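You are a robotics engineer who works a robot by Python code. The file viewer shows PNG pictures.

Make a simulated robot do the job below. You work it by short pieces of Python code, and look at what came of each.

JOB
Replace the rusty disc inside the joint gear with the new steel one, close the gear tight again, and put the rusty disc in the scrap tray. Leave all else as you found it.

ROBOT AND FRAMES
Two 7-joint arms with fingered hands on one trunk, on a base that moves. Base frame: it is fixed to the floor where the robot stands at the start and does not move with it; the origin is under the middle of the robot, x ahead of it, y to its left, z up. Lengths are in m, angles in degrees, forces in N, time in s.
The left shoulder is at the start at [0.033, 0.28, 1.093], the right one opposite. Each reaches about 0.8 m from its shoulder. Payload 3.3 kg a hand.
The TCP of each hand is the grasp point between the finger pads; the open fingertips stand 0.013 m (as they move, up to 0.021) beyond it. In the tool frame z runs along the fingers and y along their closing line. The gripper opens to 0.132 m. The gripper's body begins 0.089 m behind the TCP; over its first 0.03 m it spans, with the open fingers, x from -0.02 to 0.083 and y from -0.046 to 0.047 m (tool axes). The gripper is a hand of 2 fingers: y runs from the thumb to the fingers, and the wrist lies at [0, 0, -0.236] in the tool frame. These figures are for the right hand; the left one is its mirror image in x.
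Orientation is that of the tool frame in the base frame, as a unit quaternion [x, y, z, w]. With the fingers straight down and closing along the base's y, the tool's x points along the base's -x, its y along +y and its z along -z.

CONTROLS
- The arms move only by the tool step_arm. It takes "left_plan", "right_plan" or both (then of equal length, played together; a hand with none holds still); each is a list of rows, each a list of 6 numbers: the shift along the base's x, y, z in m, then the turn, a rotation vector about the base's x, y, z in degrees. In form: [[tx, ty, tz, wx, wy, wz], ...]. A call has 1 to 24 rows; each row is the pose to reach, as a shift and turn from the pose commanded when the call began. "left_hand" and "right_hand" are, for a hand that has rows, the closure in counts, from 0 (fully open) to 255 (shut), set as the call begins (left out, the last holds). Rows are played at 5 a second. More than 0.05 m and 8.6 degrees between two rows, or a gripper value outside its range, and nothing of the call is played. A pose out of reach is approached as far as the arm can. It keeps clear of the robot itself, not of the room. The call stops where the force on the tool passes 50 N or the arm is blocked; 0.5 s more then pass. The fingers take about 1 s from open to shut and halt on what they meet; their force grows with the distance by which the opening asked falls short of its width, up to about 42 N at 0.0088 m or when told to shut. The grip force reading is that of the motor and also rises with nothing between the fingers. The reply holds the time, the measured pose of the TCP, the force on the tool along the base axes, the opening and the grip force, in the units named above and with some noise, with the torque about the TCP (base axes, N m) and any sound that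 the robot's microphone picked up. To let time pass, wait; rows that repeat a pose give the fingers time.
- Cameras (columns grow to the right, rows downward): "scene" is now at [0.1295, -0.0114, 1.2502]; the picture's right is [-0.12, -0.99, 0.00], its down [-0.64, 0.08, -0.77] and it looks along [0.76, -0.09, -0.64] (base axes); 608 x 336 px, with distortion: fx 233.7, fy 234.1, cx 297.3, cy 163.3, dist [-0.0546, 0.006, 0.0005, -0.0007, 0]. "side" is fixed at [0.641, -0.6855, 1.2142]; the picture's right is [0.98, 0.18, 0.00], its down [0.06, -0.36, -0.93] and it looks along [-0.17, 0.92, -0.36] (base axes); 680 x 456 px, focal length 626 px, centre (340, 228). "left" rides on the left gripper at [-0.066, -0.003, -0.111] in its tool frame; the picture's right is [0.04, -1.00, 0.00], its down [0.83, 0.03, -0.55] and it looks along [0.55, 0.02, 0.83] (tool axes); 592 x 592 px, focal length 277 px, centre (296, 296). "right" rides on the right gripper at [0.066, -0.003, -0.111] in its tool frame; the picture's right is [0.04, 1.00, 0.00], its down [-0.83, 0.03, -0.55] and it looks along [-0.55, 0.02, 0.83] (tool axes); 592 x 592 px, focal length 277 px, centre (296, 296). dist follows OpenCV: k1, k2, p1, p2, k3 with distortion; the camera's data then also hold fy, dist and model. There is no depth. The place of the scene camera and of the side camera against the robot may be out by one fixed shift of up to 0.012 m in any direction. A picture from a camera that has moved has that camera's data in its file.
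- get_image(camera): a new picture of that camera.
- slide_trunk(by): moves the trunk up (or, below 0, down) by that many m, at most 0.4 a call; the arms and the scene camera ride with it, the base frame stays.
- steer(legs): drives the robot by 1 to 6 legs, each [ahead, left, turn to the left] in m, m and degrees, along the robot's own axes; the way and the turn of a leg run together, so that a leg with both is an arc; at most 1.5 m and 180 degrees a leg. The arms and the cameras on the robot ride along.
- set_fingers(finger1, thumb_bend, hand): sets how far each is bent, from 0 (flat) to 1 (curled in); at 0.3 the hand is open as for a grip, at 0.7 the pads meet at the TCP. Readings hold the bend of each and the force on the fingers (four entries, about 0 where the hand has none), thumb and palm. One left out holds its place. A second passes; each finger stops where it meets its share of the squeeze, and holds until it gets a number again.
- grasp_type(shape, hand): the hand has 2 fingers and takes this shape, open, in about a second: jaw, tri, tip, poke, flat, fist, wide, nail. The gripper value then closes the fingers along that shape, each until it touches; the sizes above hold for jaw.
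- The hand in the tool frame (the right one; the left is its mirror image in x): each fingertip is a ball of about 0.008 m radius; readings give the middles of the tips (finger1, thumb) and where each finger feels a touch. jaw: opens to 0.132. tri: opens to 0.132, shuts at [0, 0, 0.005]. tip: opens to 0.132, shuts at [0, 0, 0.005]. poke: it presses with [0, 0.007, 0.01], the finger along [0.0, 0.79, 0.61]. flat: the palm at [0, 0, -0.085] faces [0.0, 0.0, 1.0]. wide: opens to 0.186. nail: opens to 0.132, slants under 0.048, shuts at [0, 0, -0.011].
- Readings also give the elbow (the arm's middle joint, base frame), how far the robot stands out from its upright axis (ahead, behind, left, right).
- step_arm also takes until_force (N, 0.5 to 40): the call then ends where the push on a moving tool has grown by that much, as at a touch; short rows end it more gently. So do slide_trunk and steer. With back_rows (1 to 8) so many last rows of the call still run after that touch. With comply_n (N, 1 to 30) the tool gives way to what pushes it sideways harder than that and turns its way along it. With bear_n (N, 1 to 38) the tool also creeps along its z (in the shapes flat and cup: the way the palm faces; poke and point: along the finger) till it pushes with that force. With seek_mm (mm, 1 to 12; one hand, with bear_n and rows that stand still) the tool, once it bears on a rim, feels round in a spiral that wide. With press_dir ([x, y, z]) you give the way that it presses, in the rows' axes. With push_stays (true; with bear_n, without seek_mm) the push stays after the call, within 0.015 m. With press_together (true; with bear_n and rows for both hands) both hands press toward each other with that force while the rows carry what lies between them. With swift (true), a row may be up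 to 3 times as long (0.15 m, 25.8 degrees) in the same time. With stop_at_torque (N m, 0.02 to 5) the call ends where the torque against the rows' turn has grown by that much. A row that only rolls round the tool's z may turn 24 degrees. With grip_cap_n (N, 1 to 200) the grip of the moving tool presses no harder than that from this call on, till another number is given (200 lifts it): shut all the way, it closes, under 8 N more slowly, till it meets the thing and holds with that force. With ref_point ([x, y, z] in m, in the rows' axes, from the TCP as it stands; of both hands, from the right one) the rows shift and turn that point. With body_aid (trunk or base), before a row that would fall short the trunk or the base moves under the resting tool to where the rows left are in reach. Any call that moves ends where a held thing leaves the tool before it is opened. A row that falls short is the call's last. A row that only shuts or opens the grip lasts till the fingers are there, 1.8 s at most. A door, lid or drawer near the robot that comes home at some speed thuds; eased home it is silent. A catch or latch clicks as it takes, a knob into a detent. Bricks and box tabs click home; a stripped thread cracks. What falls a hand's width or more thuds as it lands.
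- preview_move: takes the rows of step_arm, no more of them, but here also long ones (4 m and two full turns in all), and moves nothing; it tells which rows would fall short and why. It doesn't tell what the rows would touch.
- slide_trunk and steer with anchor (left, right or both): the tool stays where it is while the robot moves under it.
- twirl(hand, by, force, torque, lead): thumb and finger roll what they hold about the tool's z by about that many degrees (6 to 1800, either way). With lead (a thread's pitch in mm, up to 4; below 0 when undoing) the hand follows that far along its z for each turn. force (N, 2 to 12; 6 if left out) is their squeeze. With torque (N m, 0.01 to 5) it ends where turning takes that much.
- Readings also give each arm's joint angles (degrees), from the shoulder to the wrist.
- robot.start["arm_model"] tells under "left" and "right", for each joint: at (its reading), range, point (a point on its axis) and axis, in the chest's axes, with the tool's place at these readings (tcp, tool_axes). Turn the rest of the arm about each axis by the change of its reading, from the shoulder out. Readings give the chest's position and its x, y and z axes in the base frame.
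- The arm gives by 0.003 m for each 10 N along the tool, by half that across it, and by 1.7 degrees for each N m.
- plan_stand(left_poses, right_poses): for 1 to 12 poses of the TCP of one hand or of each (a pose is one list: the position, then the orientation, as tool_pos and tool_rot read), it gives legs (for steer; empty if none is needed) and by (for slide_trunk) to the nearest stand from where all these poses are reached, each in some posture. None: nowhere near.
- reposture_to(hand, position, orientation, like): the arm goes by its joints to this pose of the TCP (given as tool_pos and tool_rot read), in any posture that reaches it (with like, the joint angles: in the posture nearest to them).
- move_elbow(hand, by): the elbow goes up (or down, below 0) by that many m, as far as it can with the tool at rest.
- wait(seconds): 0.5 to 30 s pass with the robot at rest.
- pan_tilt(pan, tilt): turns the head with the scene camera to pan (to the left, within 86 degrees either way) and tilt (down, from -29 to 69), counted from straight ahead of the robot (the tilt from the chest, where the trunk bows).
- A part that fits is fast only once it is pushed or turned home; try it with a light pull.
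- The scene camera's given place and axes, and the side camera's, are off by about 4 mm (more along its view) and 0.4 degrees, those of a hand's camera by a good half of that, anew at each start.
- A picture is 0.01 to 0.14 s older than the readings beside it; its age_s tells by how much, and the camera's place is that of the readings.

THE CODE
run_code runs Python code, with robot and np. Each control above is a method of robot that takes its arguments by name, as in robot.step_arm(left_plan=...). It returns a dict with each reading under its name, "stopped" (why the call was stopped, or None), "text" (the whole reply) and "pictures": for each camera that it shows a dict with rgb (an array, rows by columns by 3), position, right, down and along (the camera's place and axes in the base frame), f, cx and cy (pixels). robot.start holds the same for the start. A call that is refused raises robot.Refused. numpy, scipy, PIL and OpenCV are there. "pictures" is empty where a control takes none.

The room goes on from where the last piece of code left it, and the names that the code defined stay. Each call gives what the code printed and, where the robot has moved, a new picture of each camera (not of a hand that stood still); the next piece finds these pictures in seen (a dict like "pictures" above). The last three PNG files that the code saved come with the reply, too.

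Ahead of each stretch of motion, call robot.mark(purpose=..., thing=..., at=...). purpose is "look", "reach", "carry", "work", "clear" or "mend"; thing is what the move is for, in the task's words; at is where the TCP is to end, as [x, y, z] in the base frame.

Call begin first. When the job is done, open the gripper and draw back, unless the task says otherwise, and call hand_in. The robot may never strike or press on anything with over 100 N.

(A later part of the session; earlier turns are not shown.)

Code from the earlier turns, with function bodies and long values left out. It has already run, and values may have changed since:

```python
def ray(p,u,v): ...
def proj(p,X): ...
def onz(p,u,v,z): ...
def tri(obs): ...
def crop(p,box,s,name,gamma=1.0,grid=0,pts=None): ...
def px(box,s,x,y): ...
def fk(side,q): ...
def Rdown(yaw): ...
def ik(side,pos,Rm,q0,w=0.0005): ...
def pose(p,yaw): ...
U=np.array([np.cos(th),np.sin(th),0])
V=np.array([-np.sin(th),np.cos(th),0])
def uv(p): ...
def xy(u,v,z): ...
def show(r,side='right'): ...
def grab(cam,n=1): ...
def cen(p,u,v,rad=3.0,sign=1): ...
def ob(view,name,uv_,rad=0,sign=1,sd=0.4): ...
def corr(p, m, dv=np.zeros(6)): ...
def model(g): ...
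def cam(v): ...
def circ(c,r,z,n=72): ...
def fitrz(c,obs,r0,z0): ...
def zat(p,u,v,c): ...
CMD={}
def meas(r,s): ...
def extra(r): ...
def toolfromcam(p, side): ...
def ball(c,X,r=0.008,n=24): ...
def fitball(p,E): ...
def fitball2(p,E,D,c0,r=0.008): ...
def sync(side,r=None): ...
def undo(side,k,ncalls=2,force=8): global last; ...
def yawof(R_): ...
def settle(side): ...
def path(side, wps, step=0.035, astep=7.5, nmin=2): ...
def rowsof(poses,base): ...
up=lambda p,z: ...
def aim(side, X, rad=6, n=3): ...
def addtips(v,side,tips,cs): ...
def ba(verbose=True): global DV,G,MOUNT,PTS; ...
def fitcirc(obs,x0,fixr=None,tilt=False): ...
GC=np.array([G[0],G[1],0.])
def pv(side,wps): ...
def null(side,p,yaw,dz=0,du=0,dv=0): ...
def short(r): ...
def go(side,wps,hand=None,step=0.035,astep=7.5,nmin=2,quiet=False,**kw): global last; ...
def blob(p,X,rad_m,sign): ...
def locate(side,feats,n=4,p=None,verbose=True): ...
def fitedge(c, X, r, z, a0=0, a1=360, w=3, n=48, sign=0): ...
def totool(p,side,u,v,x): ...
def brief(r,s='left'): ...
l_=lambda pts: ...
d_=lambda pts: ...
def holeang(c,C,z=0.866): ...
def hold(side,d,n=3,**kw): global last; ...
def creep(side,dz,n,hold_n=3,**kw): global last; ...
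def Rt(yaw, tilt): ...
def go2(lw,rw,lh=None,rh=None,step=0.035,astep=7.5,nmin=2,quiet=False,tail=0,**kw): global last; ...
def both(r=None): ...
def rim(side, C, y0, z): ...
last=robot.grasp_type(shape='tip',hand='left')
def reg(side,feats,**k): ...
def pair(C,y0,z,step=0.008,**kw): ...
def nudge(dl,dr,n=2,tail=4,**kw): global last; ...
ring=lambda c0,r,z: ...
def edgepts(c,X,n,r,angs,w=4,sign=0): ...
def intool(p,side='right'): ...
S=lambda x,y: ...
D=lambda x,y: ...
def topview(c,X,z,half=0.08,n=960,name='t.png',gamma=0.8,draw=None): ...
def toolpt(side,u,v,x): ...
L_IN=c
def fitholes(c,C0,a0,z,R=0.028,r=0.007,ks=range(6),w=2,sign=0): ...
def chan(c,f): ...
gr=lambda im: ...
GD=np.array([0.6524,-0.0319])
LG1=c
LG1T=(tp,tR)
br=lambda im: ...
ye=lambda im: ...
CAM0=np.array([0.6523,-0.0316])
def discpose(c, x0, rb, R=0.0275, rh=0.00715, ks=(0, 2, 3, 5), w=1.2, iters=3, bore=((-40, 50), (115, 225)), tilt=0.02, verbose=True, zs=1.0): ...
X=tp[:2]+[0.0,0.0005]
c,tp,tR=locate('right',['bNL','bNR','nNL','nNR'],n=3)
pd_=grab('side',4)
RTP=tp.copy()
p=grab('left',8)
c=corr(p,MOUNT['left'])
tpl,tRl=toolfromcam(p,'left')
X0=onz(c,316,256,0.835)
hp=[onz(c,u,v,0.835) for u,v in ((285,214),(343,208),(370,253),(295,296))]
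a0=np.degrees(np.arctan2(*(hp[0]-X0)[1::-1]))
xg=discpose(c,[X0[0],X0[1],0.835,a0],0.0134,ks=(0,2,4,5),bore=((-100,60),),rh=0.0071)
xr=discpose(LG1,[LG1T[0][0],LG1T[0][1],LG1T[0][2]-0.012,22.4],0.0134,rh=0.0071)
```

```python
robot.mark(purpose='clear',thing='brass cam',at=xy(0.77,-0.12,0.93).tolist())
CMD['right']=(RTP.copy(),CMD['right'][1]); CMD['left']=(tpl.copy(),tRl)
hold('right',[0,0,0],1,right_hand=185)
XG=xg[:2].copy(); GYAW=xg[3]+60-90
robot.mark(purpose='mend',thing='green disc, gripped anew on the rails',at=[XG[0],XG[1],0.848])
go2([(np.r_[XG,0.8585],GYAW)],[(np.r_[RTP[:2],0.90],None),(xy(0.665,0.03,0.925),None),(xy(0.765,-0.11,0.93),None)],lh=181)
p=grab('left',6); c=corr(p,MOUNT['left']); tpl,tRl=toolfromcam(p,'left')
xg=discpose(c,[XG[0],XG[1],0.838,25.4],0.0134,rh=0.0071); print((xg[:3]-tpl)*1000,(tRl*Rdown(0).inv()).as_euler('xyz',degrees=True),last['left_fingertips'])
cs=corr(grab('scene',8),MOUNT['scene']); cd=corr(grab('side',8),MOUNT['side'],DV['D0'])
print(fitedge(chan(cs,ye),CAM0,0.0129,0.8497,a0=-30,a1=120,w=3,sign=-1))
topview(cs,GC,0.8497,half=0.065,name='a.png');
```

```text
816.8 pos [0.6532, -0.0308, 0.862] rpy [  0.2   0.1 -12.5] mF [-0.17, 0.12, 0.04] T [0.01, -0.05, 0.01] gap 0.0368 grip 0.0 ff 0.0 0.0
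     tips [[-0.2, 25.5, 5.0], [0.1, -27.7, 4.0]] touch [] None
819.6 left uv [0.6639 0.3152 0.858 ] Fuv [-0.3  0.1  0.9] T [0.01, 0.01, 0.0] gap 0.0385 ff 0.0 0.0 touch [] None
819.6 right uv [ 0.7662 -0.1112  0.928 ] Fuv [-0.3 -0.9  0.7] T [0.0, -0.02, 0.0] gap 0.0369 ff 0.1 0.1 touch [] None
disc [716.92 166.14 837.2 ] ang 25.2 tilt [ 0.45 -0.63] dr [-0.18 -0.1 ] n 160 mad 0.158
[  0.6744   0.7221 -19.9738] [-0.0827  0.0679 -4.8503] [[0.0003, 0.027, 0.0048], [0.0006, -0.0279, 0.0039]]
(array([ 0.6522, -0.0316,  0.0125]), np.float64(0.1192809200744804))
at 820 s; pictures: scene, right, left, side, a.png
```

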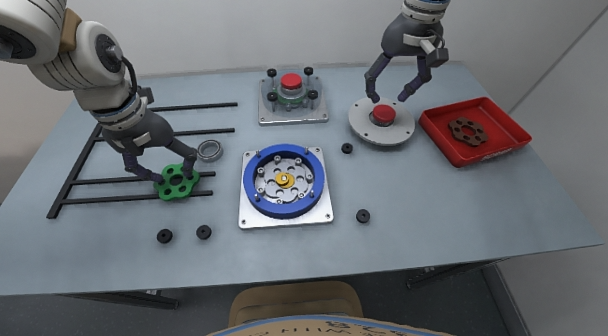

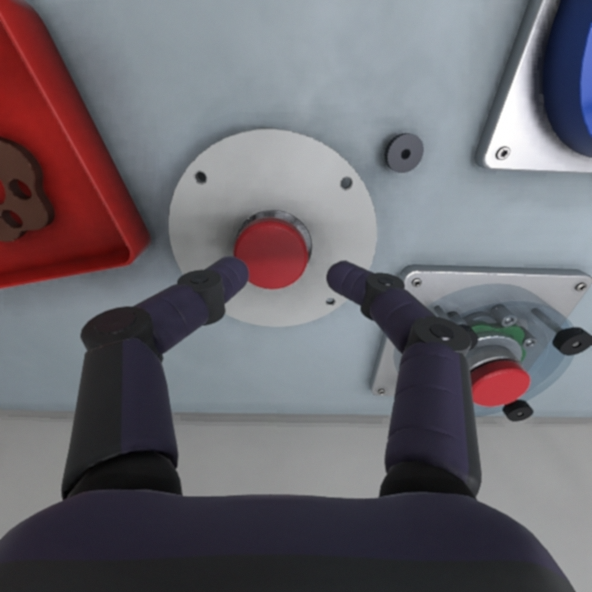

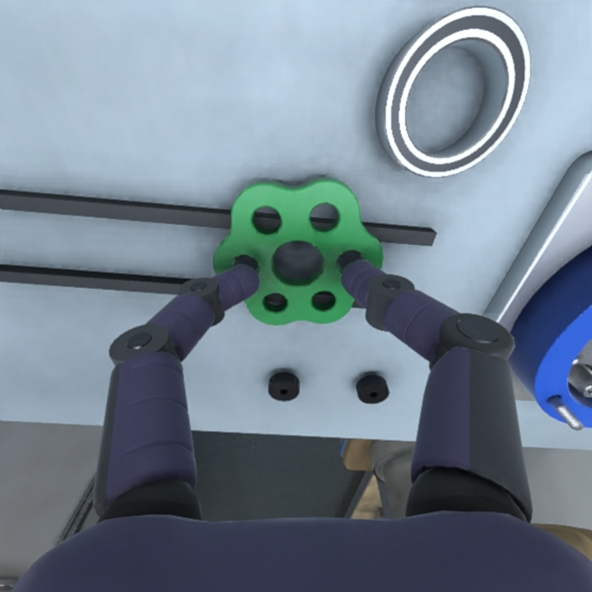

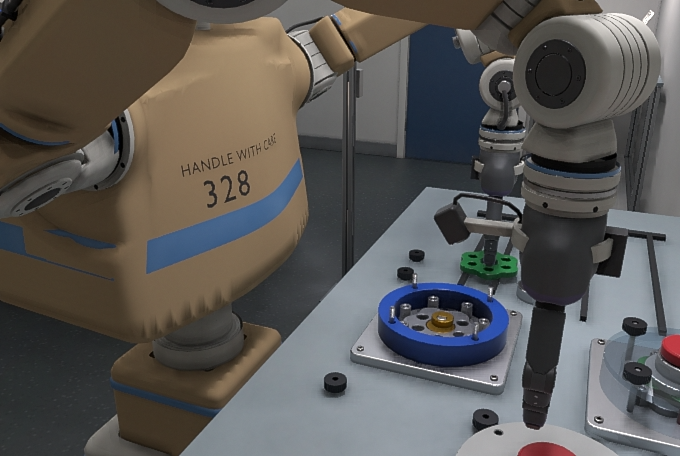

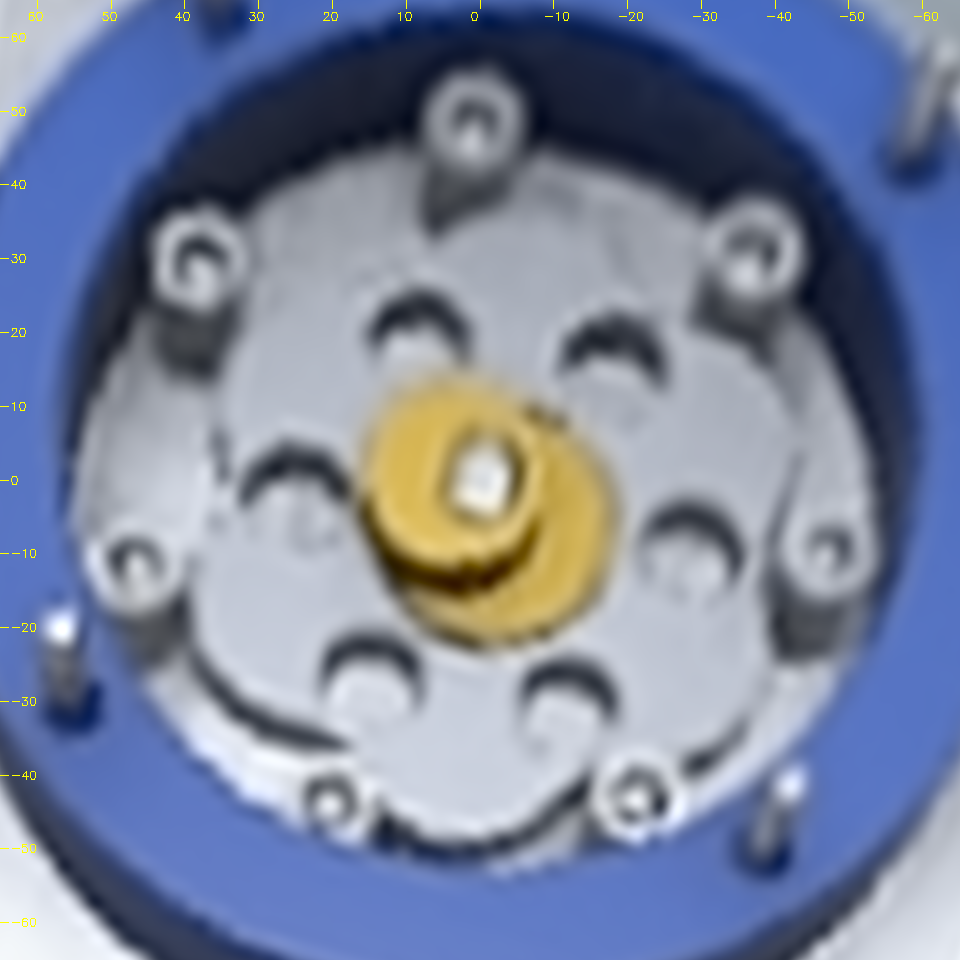

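```python
CMD['left']=(tpl.copy(),CMD['left'][1])
X=tpl[:2]+[0.0010,0.00095]
go('left',[(np.r_[X,tpl[2]-0.004],None),(np.r_[X,tpl[2]-0.015],None)],step=0.002,until_force=3)
print(last.get('left_touch'))
if last.get('left_touch') and all(t is not None for t in last['left_touch']):
    hold('left',[0,0,0],7,left_hand=218,grip_cap_n=25,bear_n=4)
    if not last['stopped']:
        robot.mark(purpose='carry',thing='green disc, back into the gear',at=[GD[0],GD[1],0.862])
        creep('left',0.012,6,0)
p=grab('left',3); c=corr(p,MOUNT['left']); tpl,tRl=toolfromcam(p,'left')
xg=discpose(c,[tpl[0],tpl[1],tpl[2]-0.0125,25.2],0.0134,rh=0.0071); print((xg[:3]-tpl)*1000,(tRl*Rdown(0).inv()).as_euler('xyz',degrees=True))
crop(c,(170,150,430,350),4.5,'a.png',gamma=0.7)
```

```text
t 822.0 stopped stopped in row 10 (left hand): the force on the tool changed by as much as was asked; the commanded pose now lies on the row's line, as far along as the tool got
left pos [0.7169 0.1671 0.8461] rpy [-0.   0.1 -4.6] F [-1.2, 0.3, 1.3] T [0.0, -0.01, 0.0] gap 0.0378 grip 0.0
   q [127.7, 25.0, -122.9, 115.1, -61.7, 20.4, -86.0] tips [[0.0009, 0.0249, 0.005], [-0.0003, -0.0272, 0.0049]] ff [1.1, 0.1, 0.1, 0.0, 1.4, 0.0]
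   err mm [-0.3  0.7  3.9] ['stops so far: 6, the hardest at 70 N', "stopped in row 10 (left hand): the force on the tool changed by as much as was asked; the commanded pose now lies on the row's line, as far along as the tool got"]
[[-0.004, 0.0301, 0.0106], [-0.0015, -0.0323, 0.0105]]
824.1 pos [0.7169, 0.1671, 0.8461] rpy [-0.   0.1 -4.6] mF [-1.21, 0.62, 4.04] T [-0.03, 0.04, 0.06] gap 0.0331 grip 4.8 ff 4.9 4.2
     tips [[-0.9, 23.7, 4.8], [-0.1, -22.9, 3.6]] touch [[-1.7, 19.2, 9.9], [-0.2, -19.9, 8.8]] None
825.6 pos [0.7175, 0.1663, 0.8533] mF None T [0.02, 0.01, -0.01] gap 0.0141 grip 20.6 ff 0.0 0.0
     tips [[-0.1, 2.7, 0.2], [-0.1, -9.4, 1.1]] touch [] stopped in row 6 (left hand): the held thing left the tool; the commanded pose is now the measured one
disc [717.82 165.58 838.39] ang 24.73 tilt [2.87 1.25] dr [-0.09  0.15] n 159 mad 0.2
[  0.0707  -2.3385 -14.5887] [-0.02    0.0717 -4.8307]
at 826 s; pictures: scene, left, side, a.png
```

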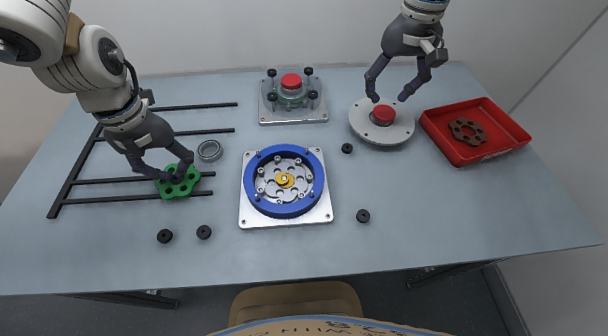

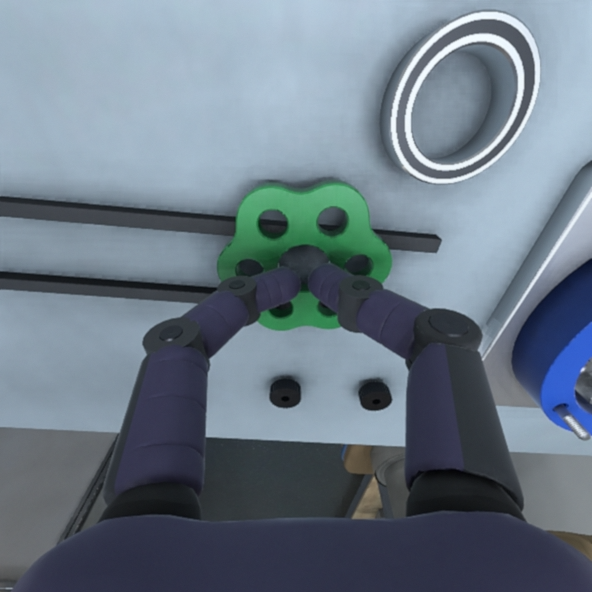

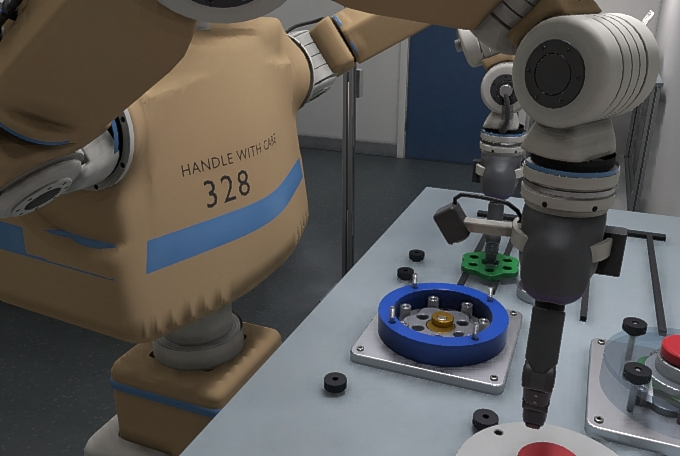

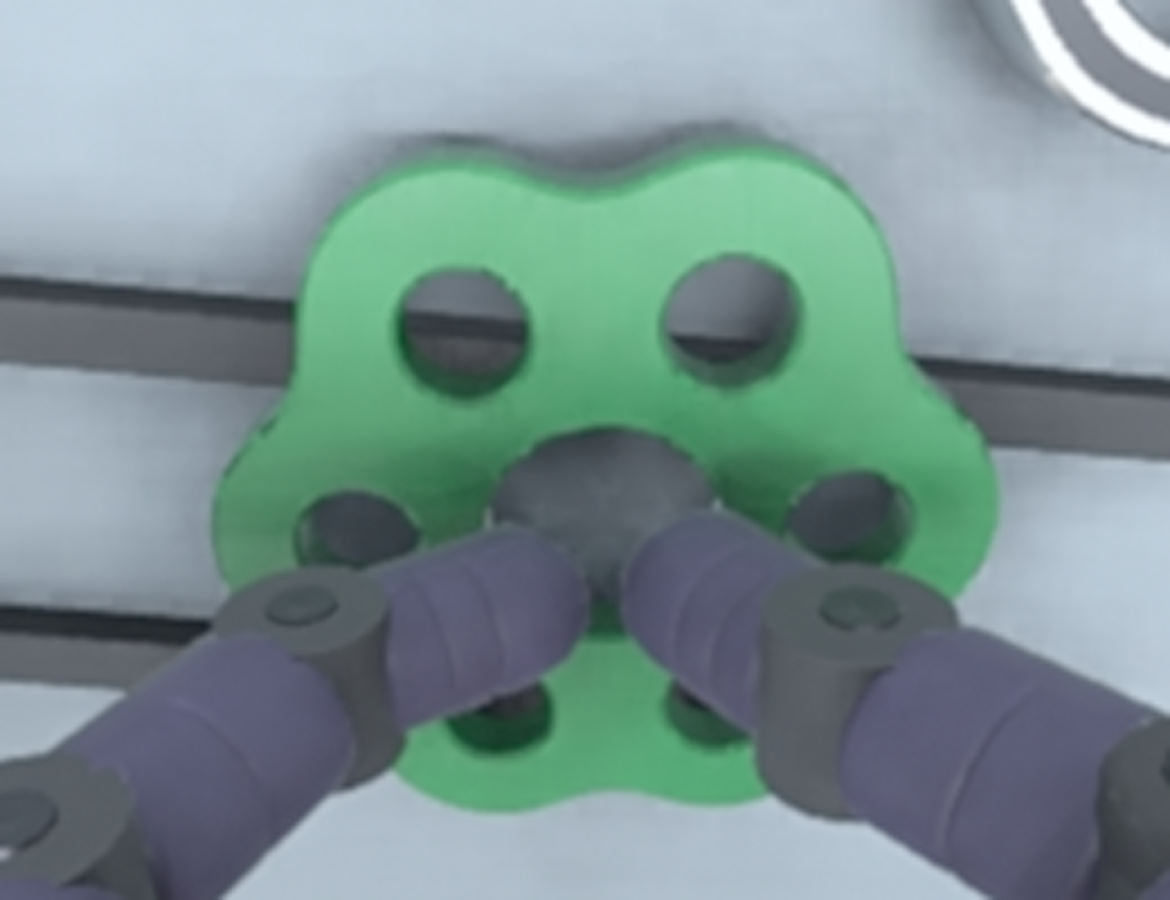

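```python
robot.mark(purpose='mend',thing='green disc, gripped anew on the rails',at=[XG[0],XG[1],0.848])
CMD['left']=(tpl.copy(),CMD['left'][1])
hold('left',[0,0,0.002],2,left_hand=181)
p=grab('left',6); c=corr(p,MOUNT['left']); tpl,tRl=toolfromcam(p,'left')
xg=discpose(c,[0.7178,0.1656,0.8375,25],0.0134,rh=0.0071,tilt=0.004); print((xg[:3]-tpl)*1000,(tRl*Rdown(0).inv()).as_euler('xyz',degrees=True))
CMD['left']=(tpl.copy(),CMD['left'][1])
X=xg[:2]+[0.0002,0.0003]
go('left',[(np.r_[X,tpl[2]-0.002],None),(np.r_[X,xg[2]+0.005],None)],step=0.002,until_force=3)
print(last.get('left_touch'))
p=grab('left',3); c=corr(p,MOUNT['left']); crop(c,(170,150,430,350),4.5,'a.png',gamma=0.7)
```

```text
826.3 pos [0.7175, 0.1661, 0.8551] rpy [-0.   0.1 -4.6] mF None T [0.01, 0.02, -0.02] gap 0.0363 grip 0.1 ff 0.0 0.1
     tips [[0.4, 25.9, 4.7], [0.2, -28.0, 5.2]] touch [] None
disc [718.19 164.85 838.77] ang 25.13 tilt [ 0.03 -0.8 ] dr [-0.14 -0.04] n 160 mad 0.145
[  0.612   -1.7844 -16.5982] [-0.024   0.0566 -4.8554]
t 828.3 stopped stopped in row 7 (left hand): the force on the tool changed by as much as was asked; the commanded pose now lies on the row's line, as far along as the tool got
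left pos [0.7191 0.1651 0.8467] rpy [-0.   0.2 -4.7] F [-0.2, -0.5, -0.2] T [0.01, 0.0, 0.02] gap 0.0382 grip 0.0
   q [127.4, 24.9, -122.6, 114.5, -62.0, 20.5, -86.5] tips [[0.0004, 0.0259, 0.0047], [-0.0004, -0.0271, 0.0049]] ff [1.0, 0.0, 0.1, 0.0, 0.9, 0.1]
   err mm [ 0.7 -0.1  2.9] ['stops so far: 6, the hardest at 70 N', "stopped in row 7 (left hand): the force on the tool changed by as much as was asked; the commanded pose now lies on the row's line, as far along as the tool got"]
[[-0.0044, 0.0326, 0.011], [-0.0033, -0.0302, 0.0101]]
at 828 s; pictures: scene, left, side, a.png
```

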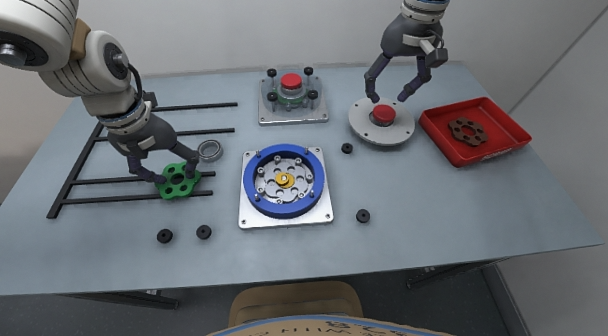

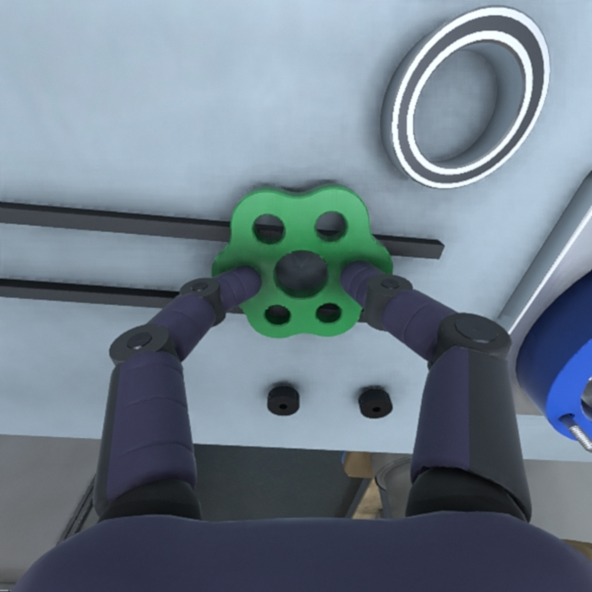

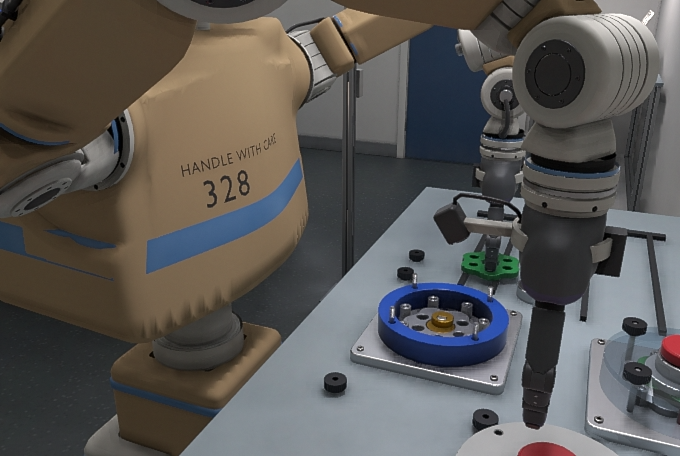

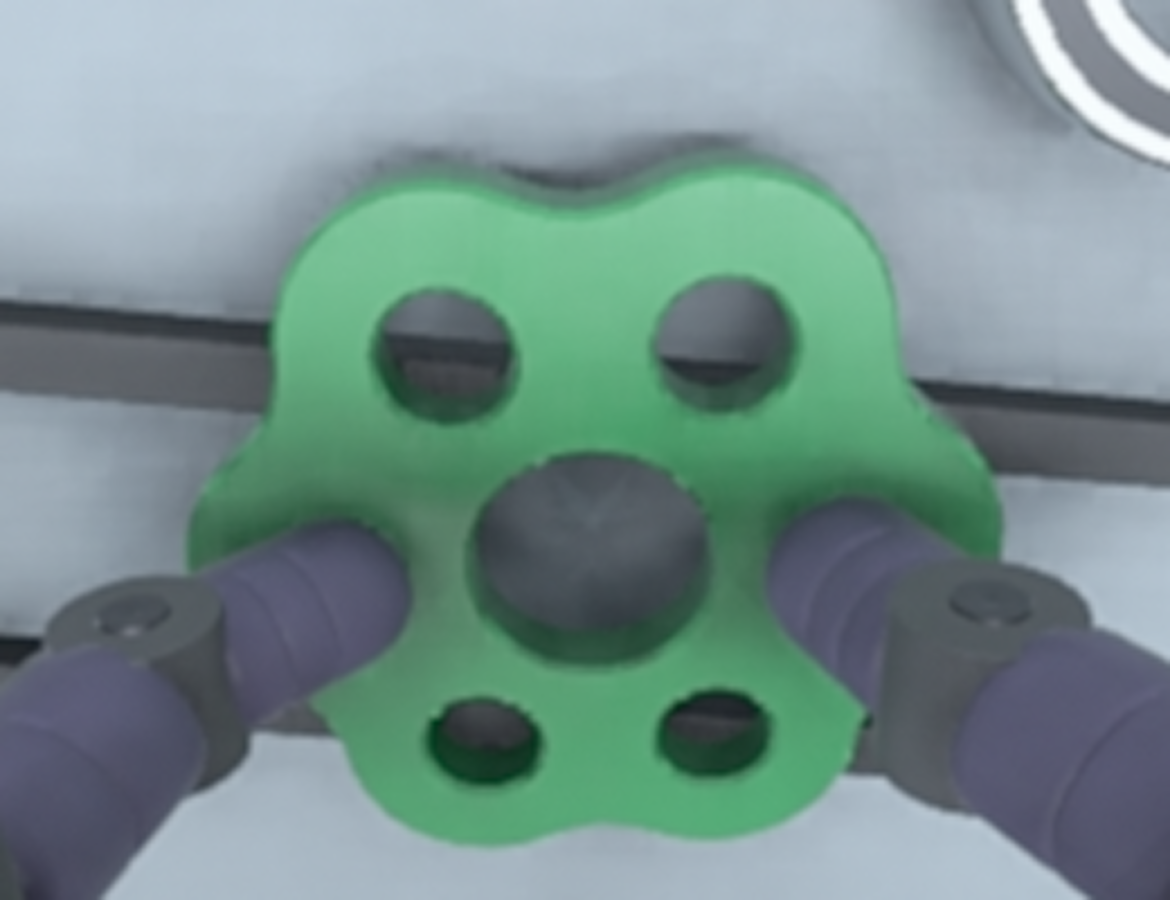

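```python
hold('left',[0,0,0.0008],4,left_hand=218,grip_cap_n=25)
k=0
while last['left_finger_force']<14 and k<4 and not last['stopped']:
    hold('left',[0,0,0.0006],3); k+=1
p=grab('left',3); c=corr(p,MOUNT['left']); crop(c,(170,150,430,350),4.5,'a.png',gamma=0.7)
```

```text
829.6 pos [0.7188, 0.1655, 0.8478] rpy [-0.2  0.1 -4.7] mF [-0.95, 0.19, 1.6] T [-0.08, 0.0, -0.01] gap 0.0289 grip 10.6 ff 7.1 9.3
     tips [[0.1, 21.2, 4.7], [-0.4, -20.8, 4.3]] touch [[-1.4, 20.5, 14.4], [-1.0, -22.9, 12.7]] None
830.7 pos [0.7188, 0.1655, 0.8478] rpy [-0.1  0.1 -4.6] mF [-0.97, -0.45, 2.52] T [-0.05, 0.0, -0.01] gap 0.0287 grip 19.5 ff 15.0 17.0
     tips [[0.1, 21.2, 4.7], [-0.4, -20.8, 4.3]] touch [[-0.4, 20.4, 13.4], [-2.4, -23.5, 13.4]] None
at 831 s; pictures: scene, left, side, a.png
```

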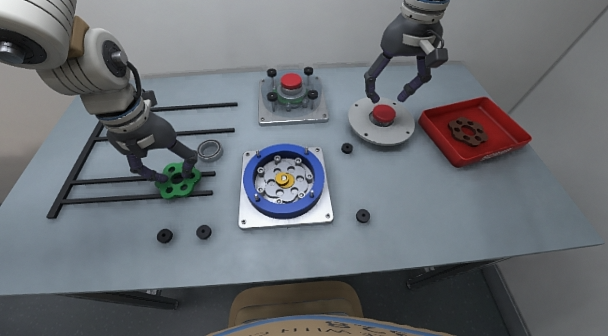

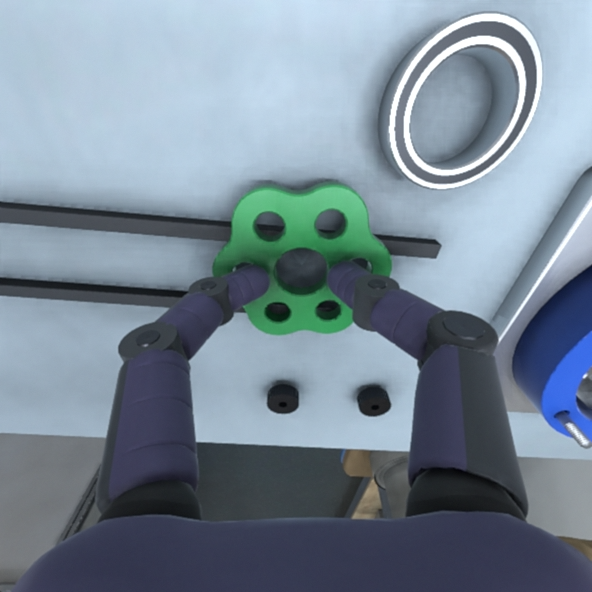

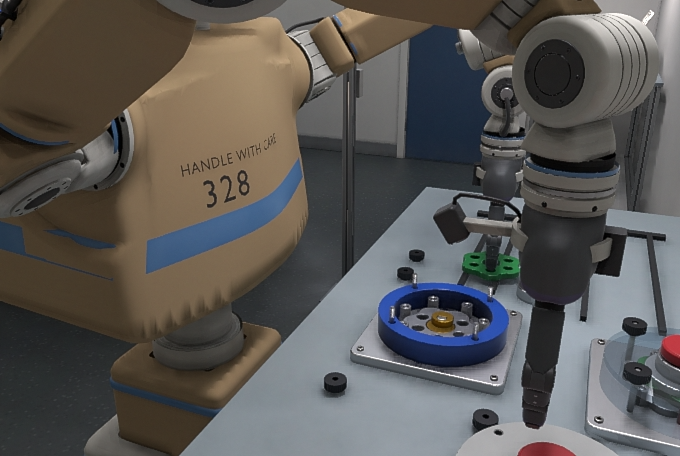

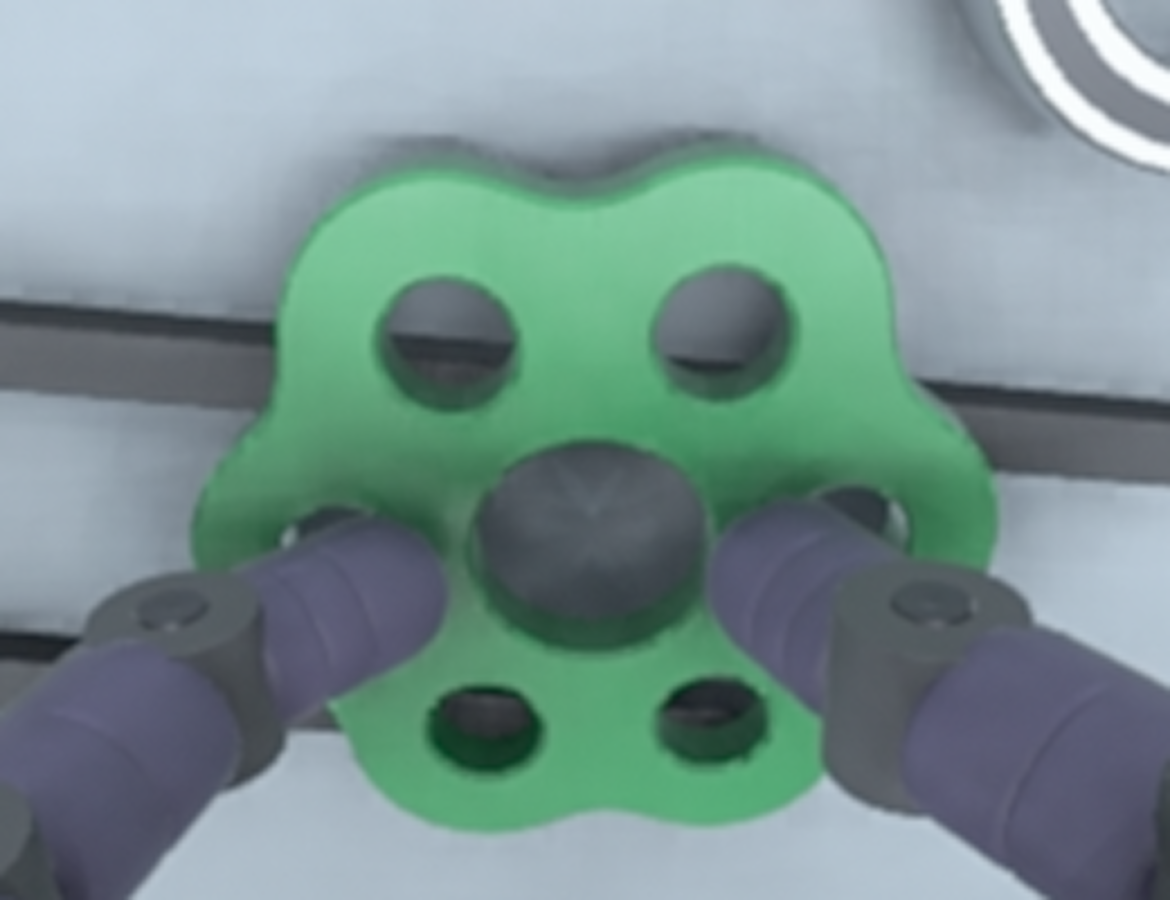

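```python
robot.mark(purpose='carry',thing='green disc, back into the gear',at=[GD[0],GD[1],0.862])
creep('left',0.007,5,0)
if not last['stopped']:
    p=grab('left',2); c=corr(p,MOUNT['left']); tpl,tRl=toolfromcam(p,'left')
    xg=discpose(c,[tpl[0],tpl[1],tpl[2]-0.0125,25.2],0.0134,rh=0.0071); off=xg[:3]-tpl; yw=(tRl*Rdown(0).inv()).as_euler('xyz',degrees=True)[2]; print(off*1000,yw)
    GY=22.3-(xg[3]-yw); X=GD-off[:2]
    CMD['left']=((tpl+meas(last,'left')[0])/2,CMD['left'][1])
    if off[2]>-0.0145:
        go('left',[(xy(0.664,0.308,0.885),-5,0.015),(xy(0.657,0.25,0.912),-6,0.025),(np.r_[X+0.018*V[:2],0.914],GY,0.028),(np.r_[X,0.90],GY,0.013),(np.r_[X,0.877],GY,0.012)])
        c,tp,tR=locate('left',['bFL','bFR','nFL','nFR'],n=4)
        xg=discpose(c,[tp[0],tp[1],tp[2]-0.0125,22.3],0.0134,rh=0.0071); print((xg[:3]-tp)*1000)
crop(c,(170,130,430,350),4.5,'a.png',gamma=0.7)
pd_=grab('side',4); crop(pd_,(390,260,500,360),10,'b.png',gamma=0.6)
```

```text
832.1 pos [0.7189, 0.1664, 0.8551] mF None T [0.02, 0.02, 0.01] gap 0.0281 grip 24.6 ff 21.9 22.6
     tips [[0.1, 21.2, 4.7], [-0.4, -20.8, 4.3]] touch [[-1.2, 21.3, 14.2], [-2.3, -22.8, 11.9]] None
disc [719.28 165.29 843.03] ang 25.21 tilt [ 0.07 -0.41] dr [-0.16 -0.04] n 160 mad 0.145
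[  0.0859  -0.9746 -12.0955] -4.865857675810412
t 836.5 stopped None
left pos [ 0.6527 -0.0324  0.8784] rpy [ 0.2  0.  -7.7] F [0.0, 0.4, -2.9] T [-0.01, -0.01, 0.01] gap 0.0281 grip 25.3
   q [127.9, -10.3, -110.6, 90.8, -62.2, 32.9, -72.4] tips [[0.0001, 0.0212, 0.0047], [-0.0004, -0.0208, 0.0043]] ff [23.4, 0.1, 0.1, 0.0, 21.6, 0.1]
   err mm [ 0.4 -1.5  1.4] ['stops so far: 6, the hardest at 70 N']
loc dv [ 0.2  0.   0.2 -0.1 -0.1 -0.5] res [ 0.5 -0.5 -0.2 -0.1 -0.4 -0.   0.2  0.7] tool [ 0.6521 -0.0312  0.8782]
disc [651.89 -32.07 865.38] ang 22.17 tilt [ 0.05 -1.05] dr [-0.2  -0.12] n 158 mad 0.116
[ -0.2051  -0.9031 -12.849 ]
at 836 s; pictures: scene, left, side, a.png, b.png
```

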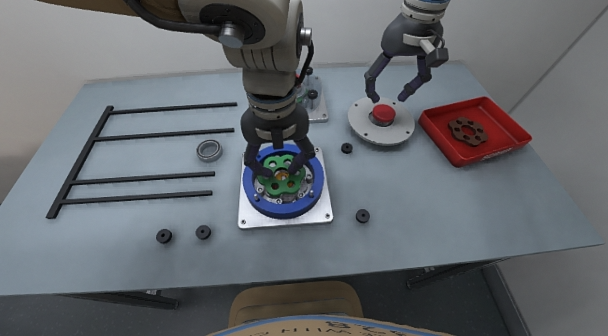

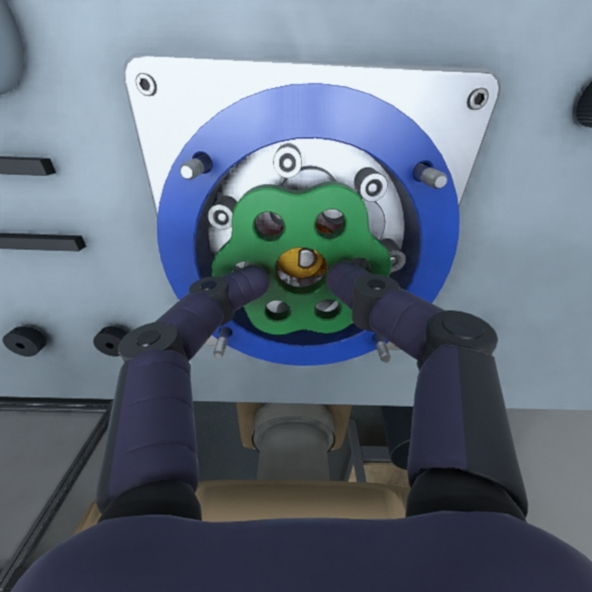

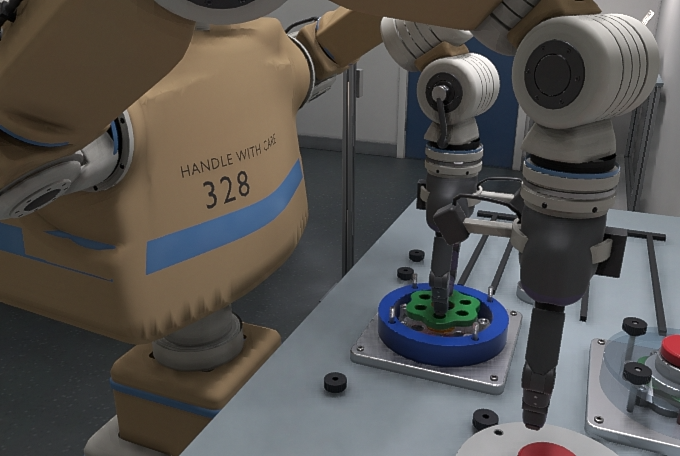

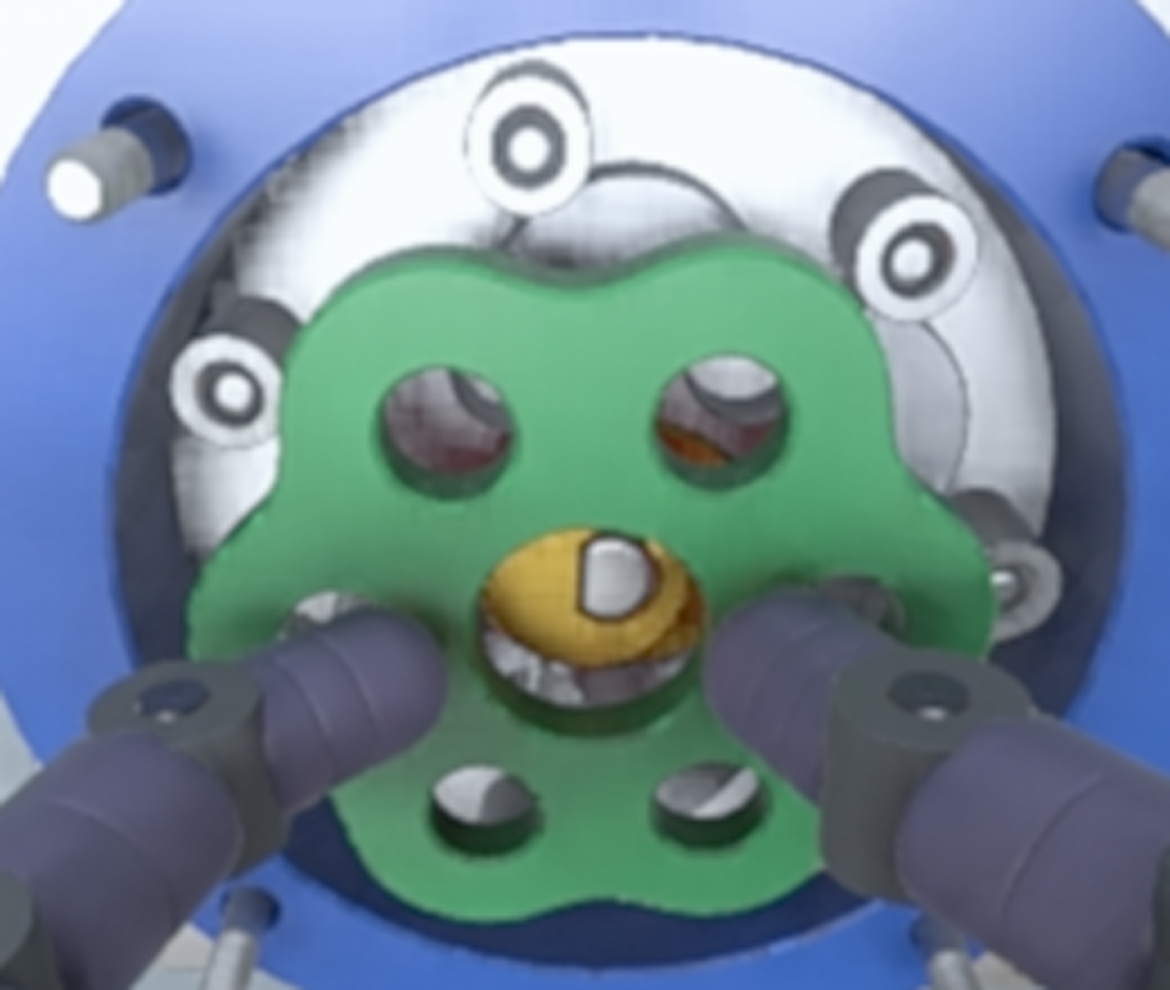

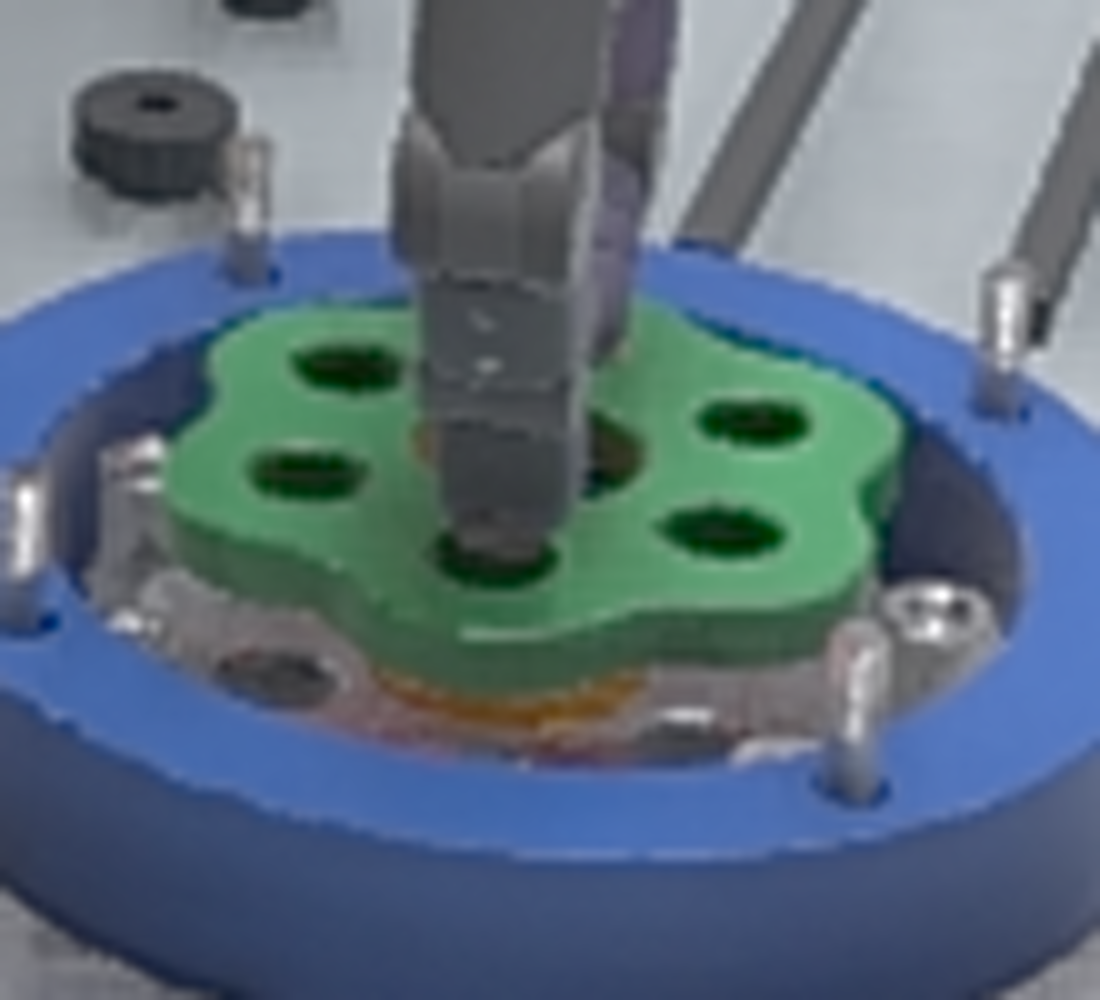

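```python
TG=np.array([0.6523,-0.03165])
CMD['left']=(tp.copy(),CMD['left'][1]); X=tp[:2]+TG-xg[:2]
go('left',[(np.r_[X,0.8738],None)],step=0.0022)
c,tp,tR=locate('left',['bFL','bFR','nFL','nFR'],n=3)
xg=discpose(c,[tp[0],tp[1],tp[2]-0.0125,22.3],0.0134,rh=0.0071)
CMD['left']=(tp.copy(),CMD['left'][1]); X=tp[:2]+(TG-xg[:2])*0.8; print((TG-xg[:2])*1000)
go('left',[(np.r_[X,tp[2]-0.001],None),(np.r_[X,0.8600],None)],step=0.0017,until_force=3)
c,tp,tR=locate('left',['bFL','bFR','nFL','nFR'],n=3)
xg=discpose(c,[tp[0],tp[1],tp[2]-0.0125,22.3],0.0134,rh=0.0071)
crop(c,(170,130,430,350),4.5,'a.png',gamma=0.7)
pd_=grab('side',4); crop(pd_,(390,260,500,360),10,'b.png',gamma=0.6)
```

```text
t 837.7 stopped None
left pos [ 0.6509 -0.0307  0.8722] rpy [ 0.2  0.  -7.7] F [-0.5, 1.0, -2.6] T [-0.01, 0.0, 0.0] gap 0.0281 grip 24.9
   q [127.2, -10.3, -110.8, 91.1, -61.9, 32.1, -72.1] tips [[0.0001, 0.0212, 0.0047], [-0.0004, -0.0208, 0.0043]] ff [23.4, 0.0, 0.0, 0.1, 21.6, 0.1]
   err mm [-1.6  0.  -1.6] ['stops so far: 6, the hardest at 70 N']
loc dv [ 0.1  0.4  0.3 -0.1 -0.1 -0.1] res [ 0.7 -0.3 -0.2 -0.5 -0.4  0.1  0.1  0.6] tool [ 0.6519 -0.0306  0.8735]
disc [651.6  -31.49 860.59] ang 22.02 tilt [ 0.39 -1.03] dr [-0.23 -0.15] n 160 mad 0.095
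[ 0.7039 -0.1625]
t 840.3 stopped stopped in row 10 (left hand): the force on the tool changed by as much as was asked; the commanded pose now lies on the row's line, as far along as the tool got
left pos [ 0.6539 -0.0298  0.8636] rpy [ 0.1 -0.1 -7.7] F [-0.7, -0.9, 2.3] T [-0.02, -0.01, -0.02] gap 0.0184 grip 0.1
   q [125.9, -10.5, -111.6, 91.1, -61.4, 30.7, -72.2] tips [[0.0005, 0.0157, 0.0036], [0.0004, -0.0159, 0.0045]] ff [1.3, 0.0, 0.0, 0.0, 1.7, 0.1]
   err mm [1.5 0.9 3.6] ['stops so far: 6, the hardest at 70 N', "stopped in row 10 (left hand): the force on the tool changed by as much as was asked; the commanded pose now lies on the row's line, as far along as the tool got"]
loc dv [ 0.3  0.3 -1.1 -0.2 -0.1  0.1] res [ 1.2 -0.1 -0.2 -1.1 -0.2  0.1 -0.1  0.3] tool [ 0.6534 -0.0302  0.8638]
disc [652.52 -31.46 849.44] ang 21.82 tilt [0.28 0.03] dr [-0.19  0.05] n 160 mad 0.103
at 840 s; pictures: scene, left, side, a.png, b.png
```

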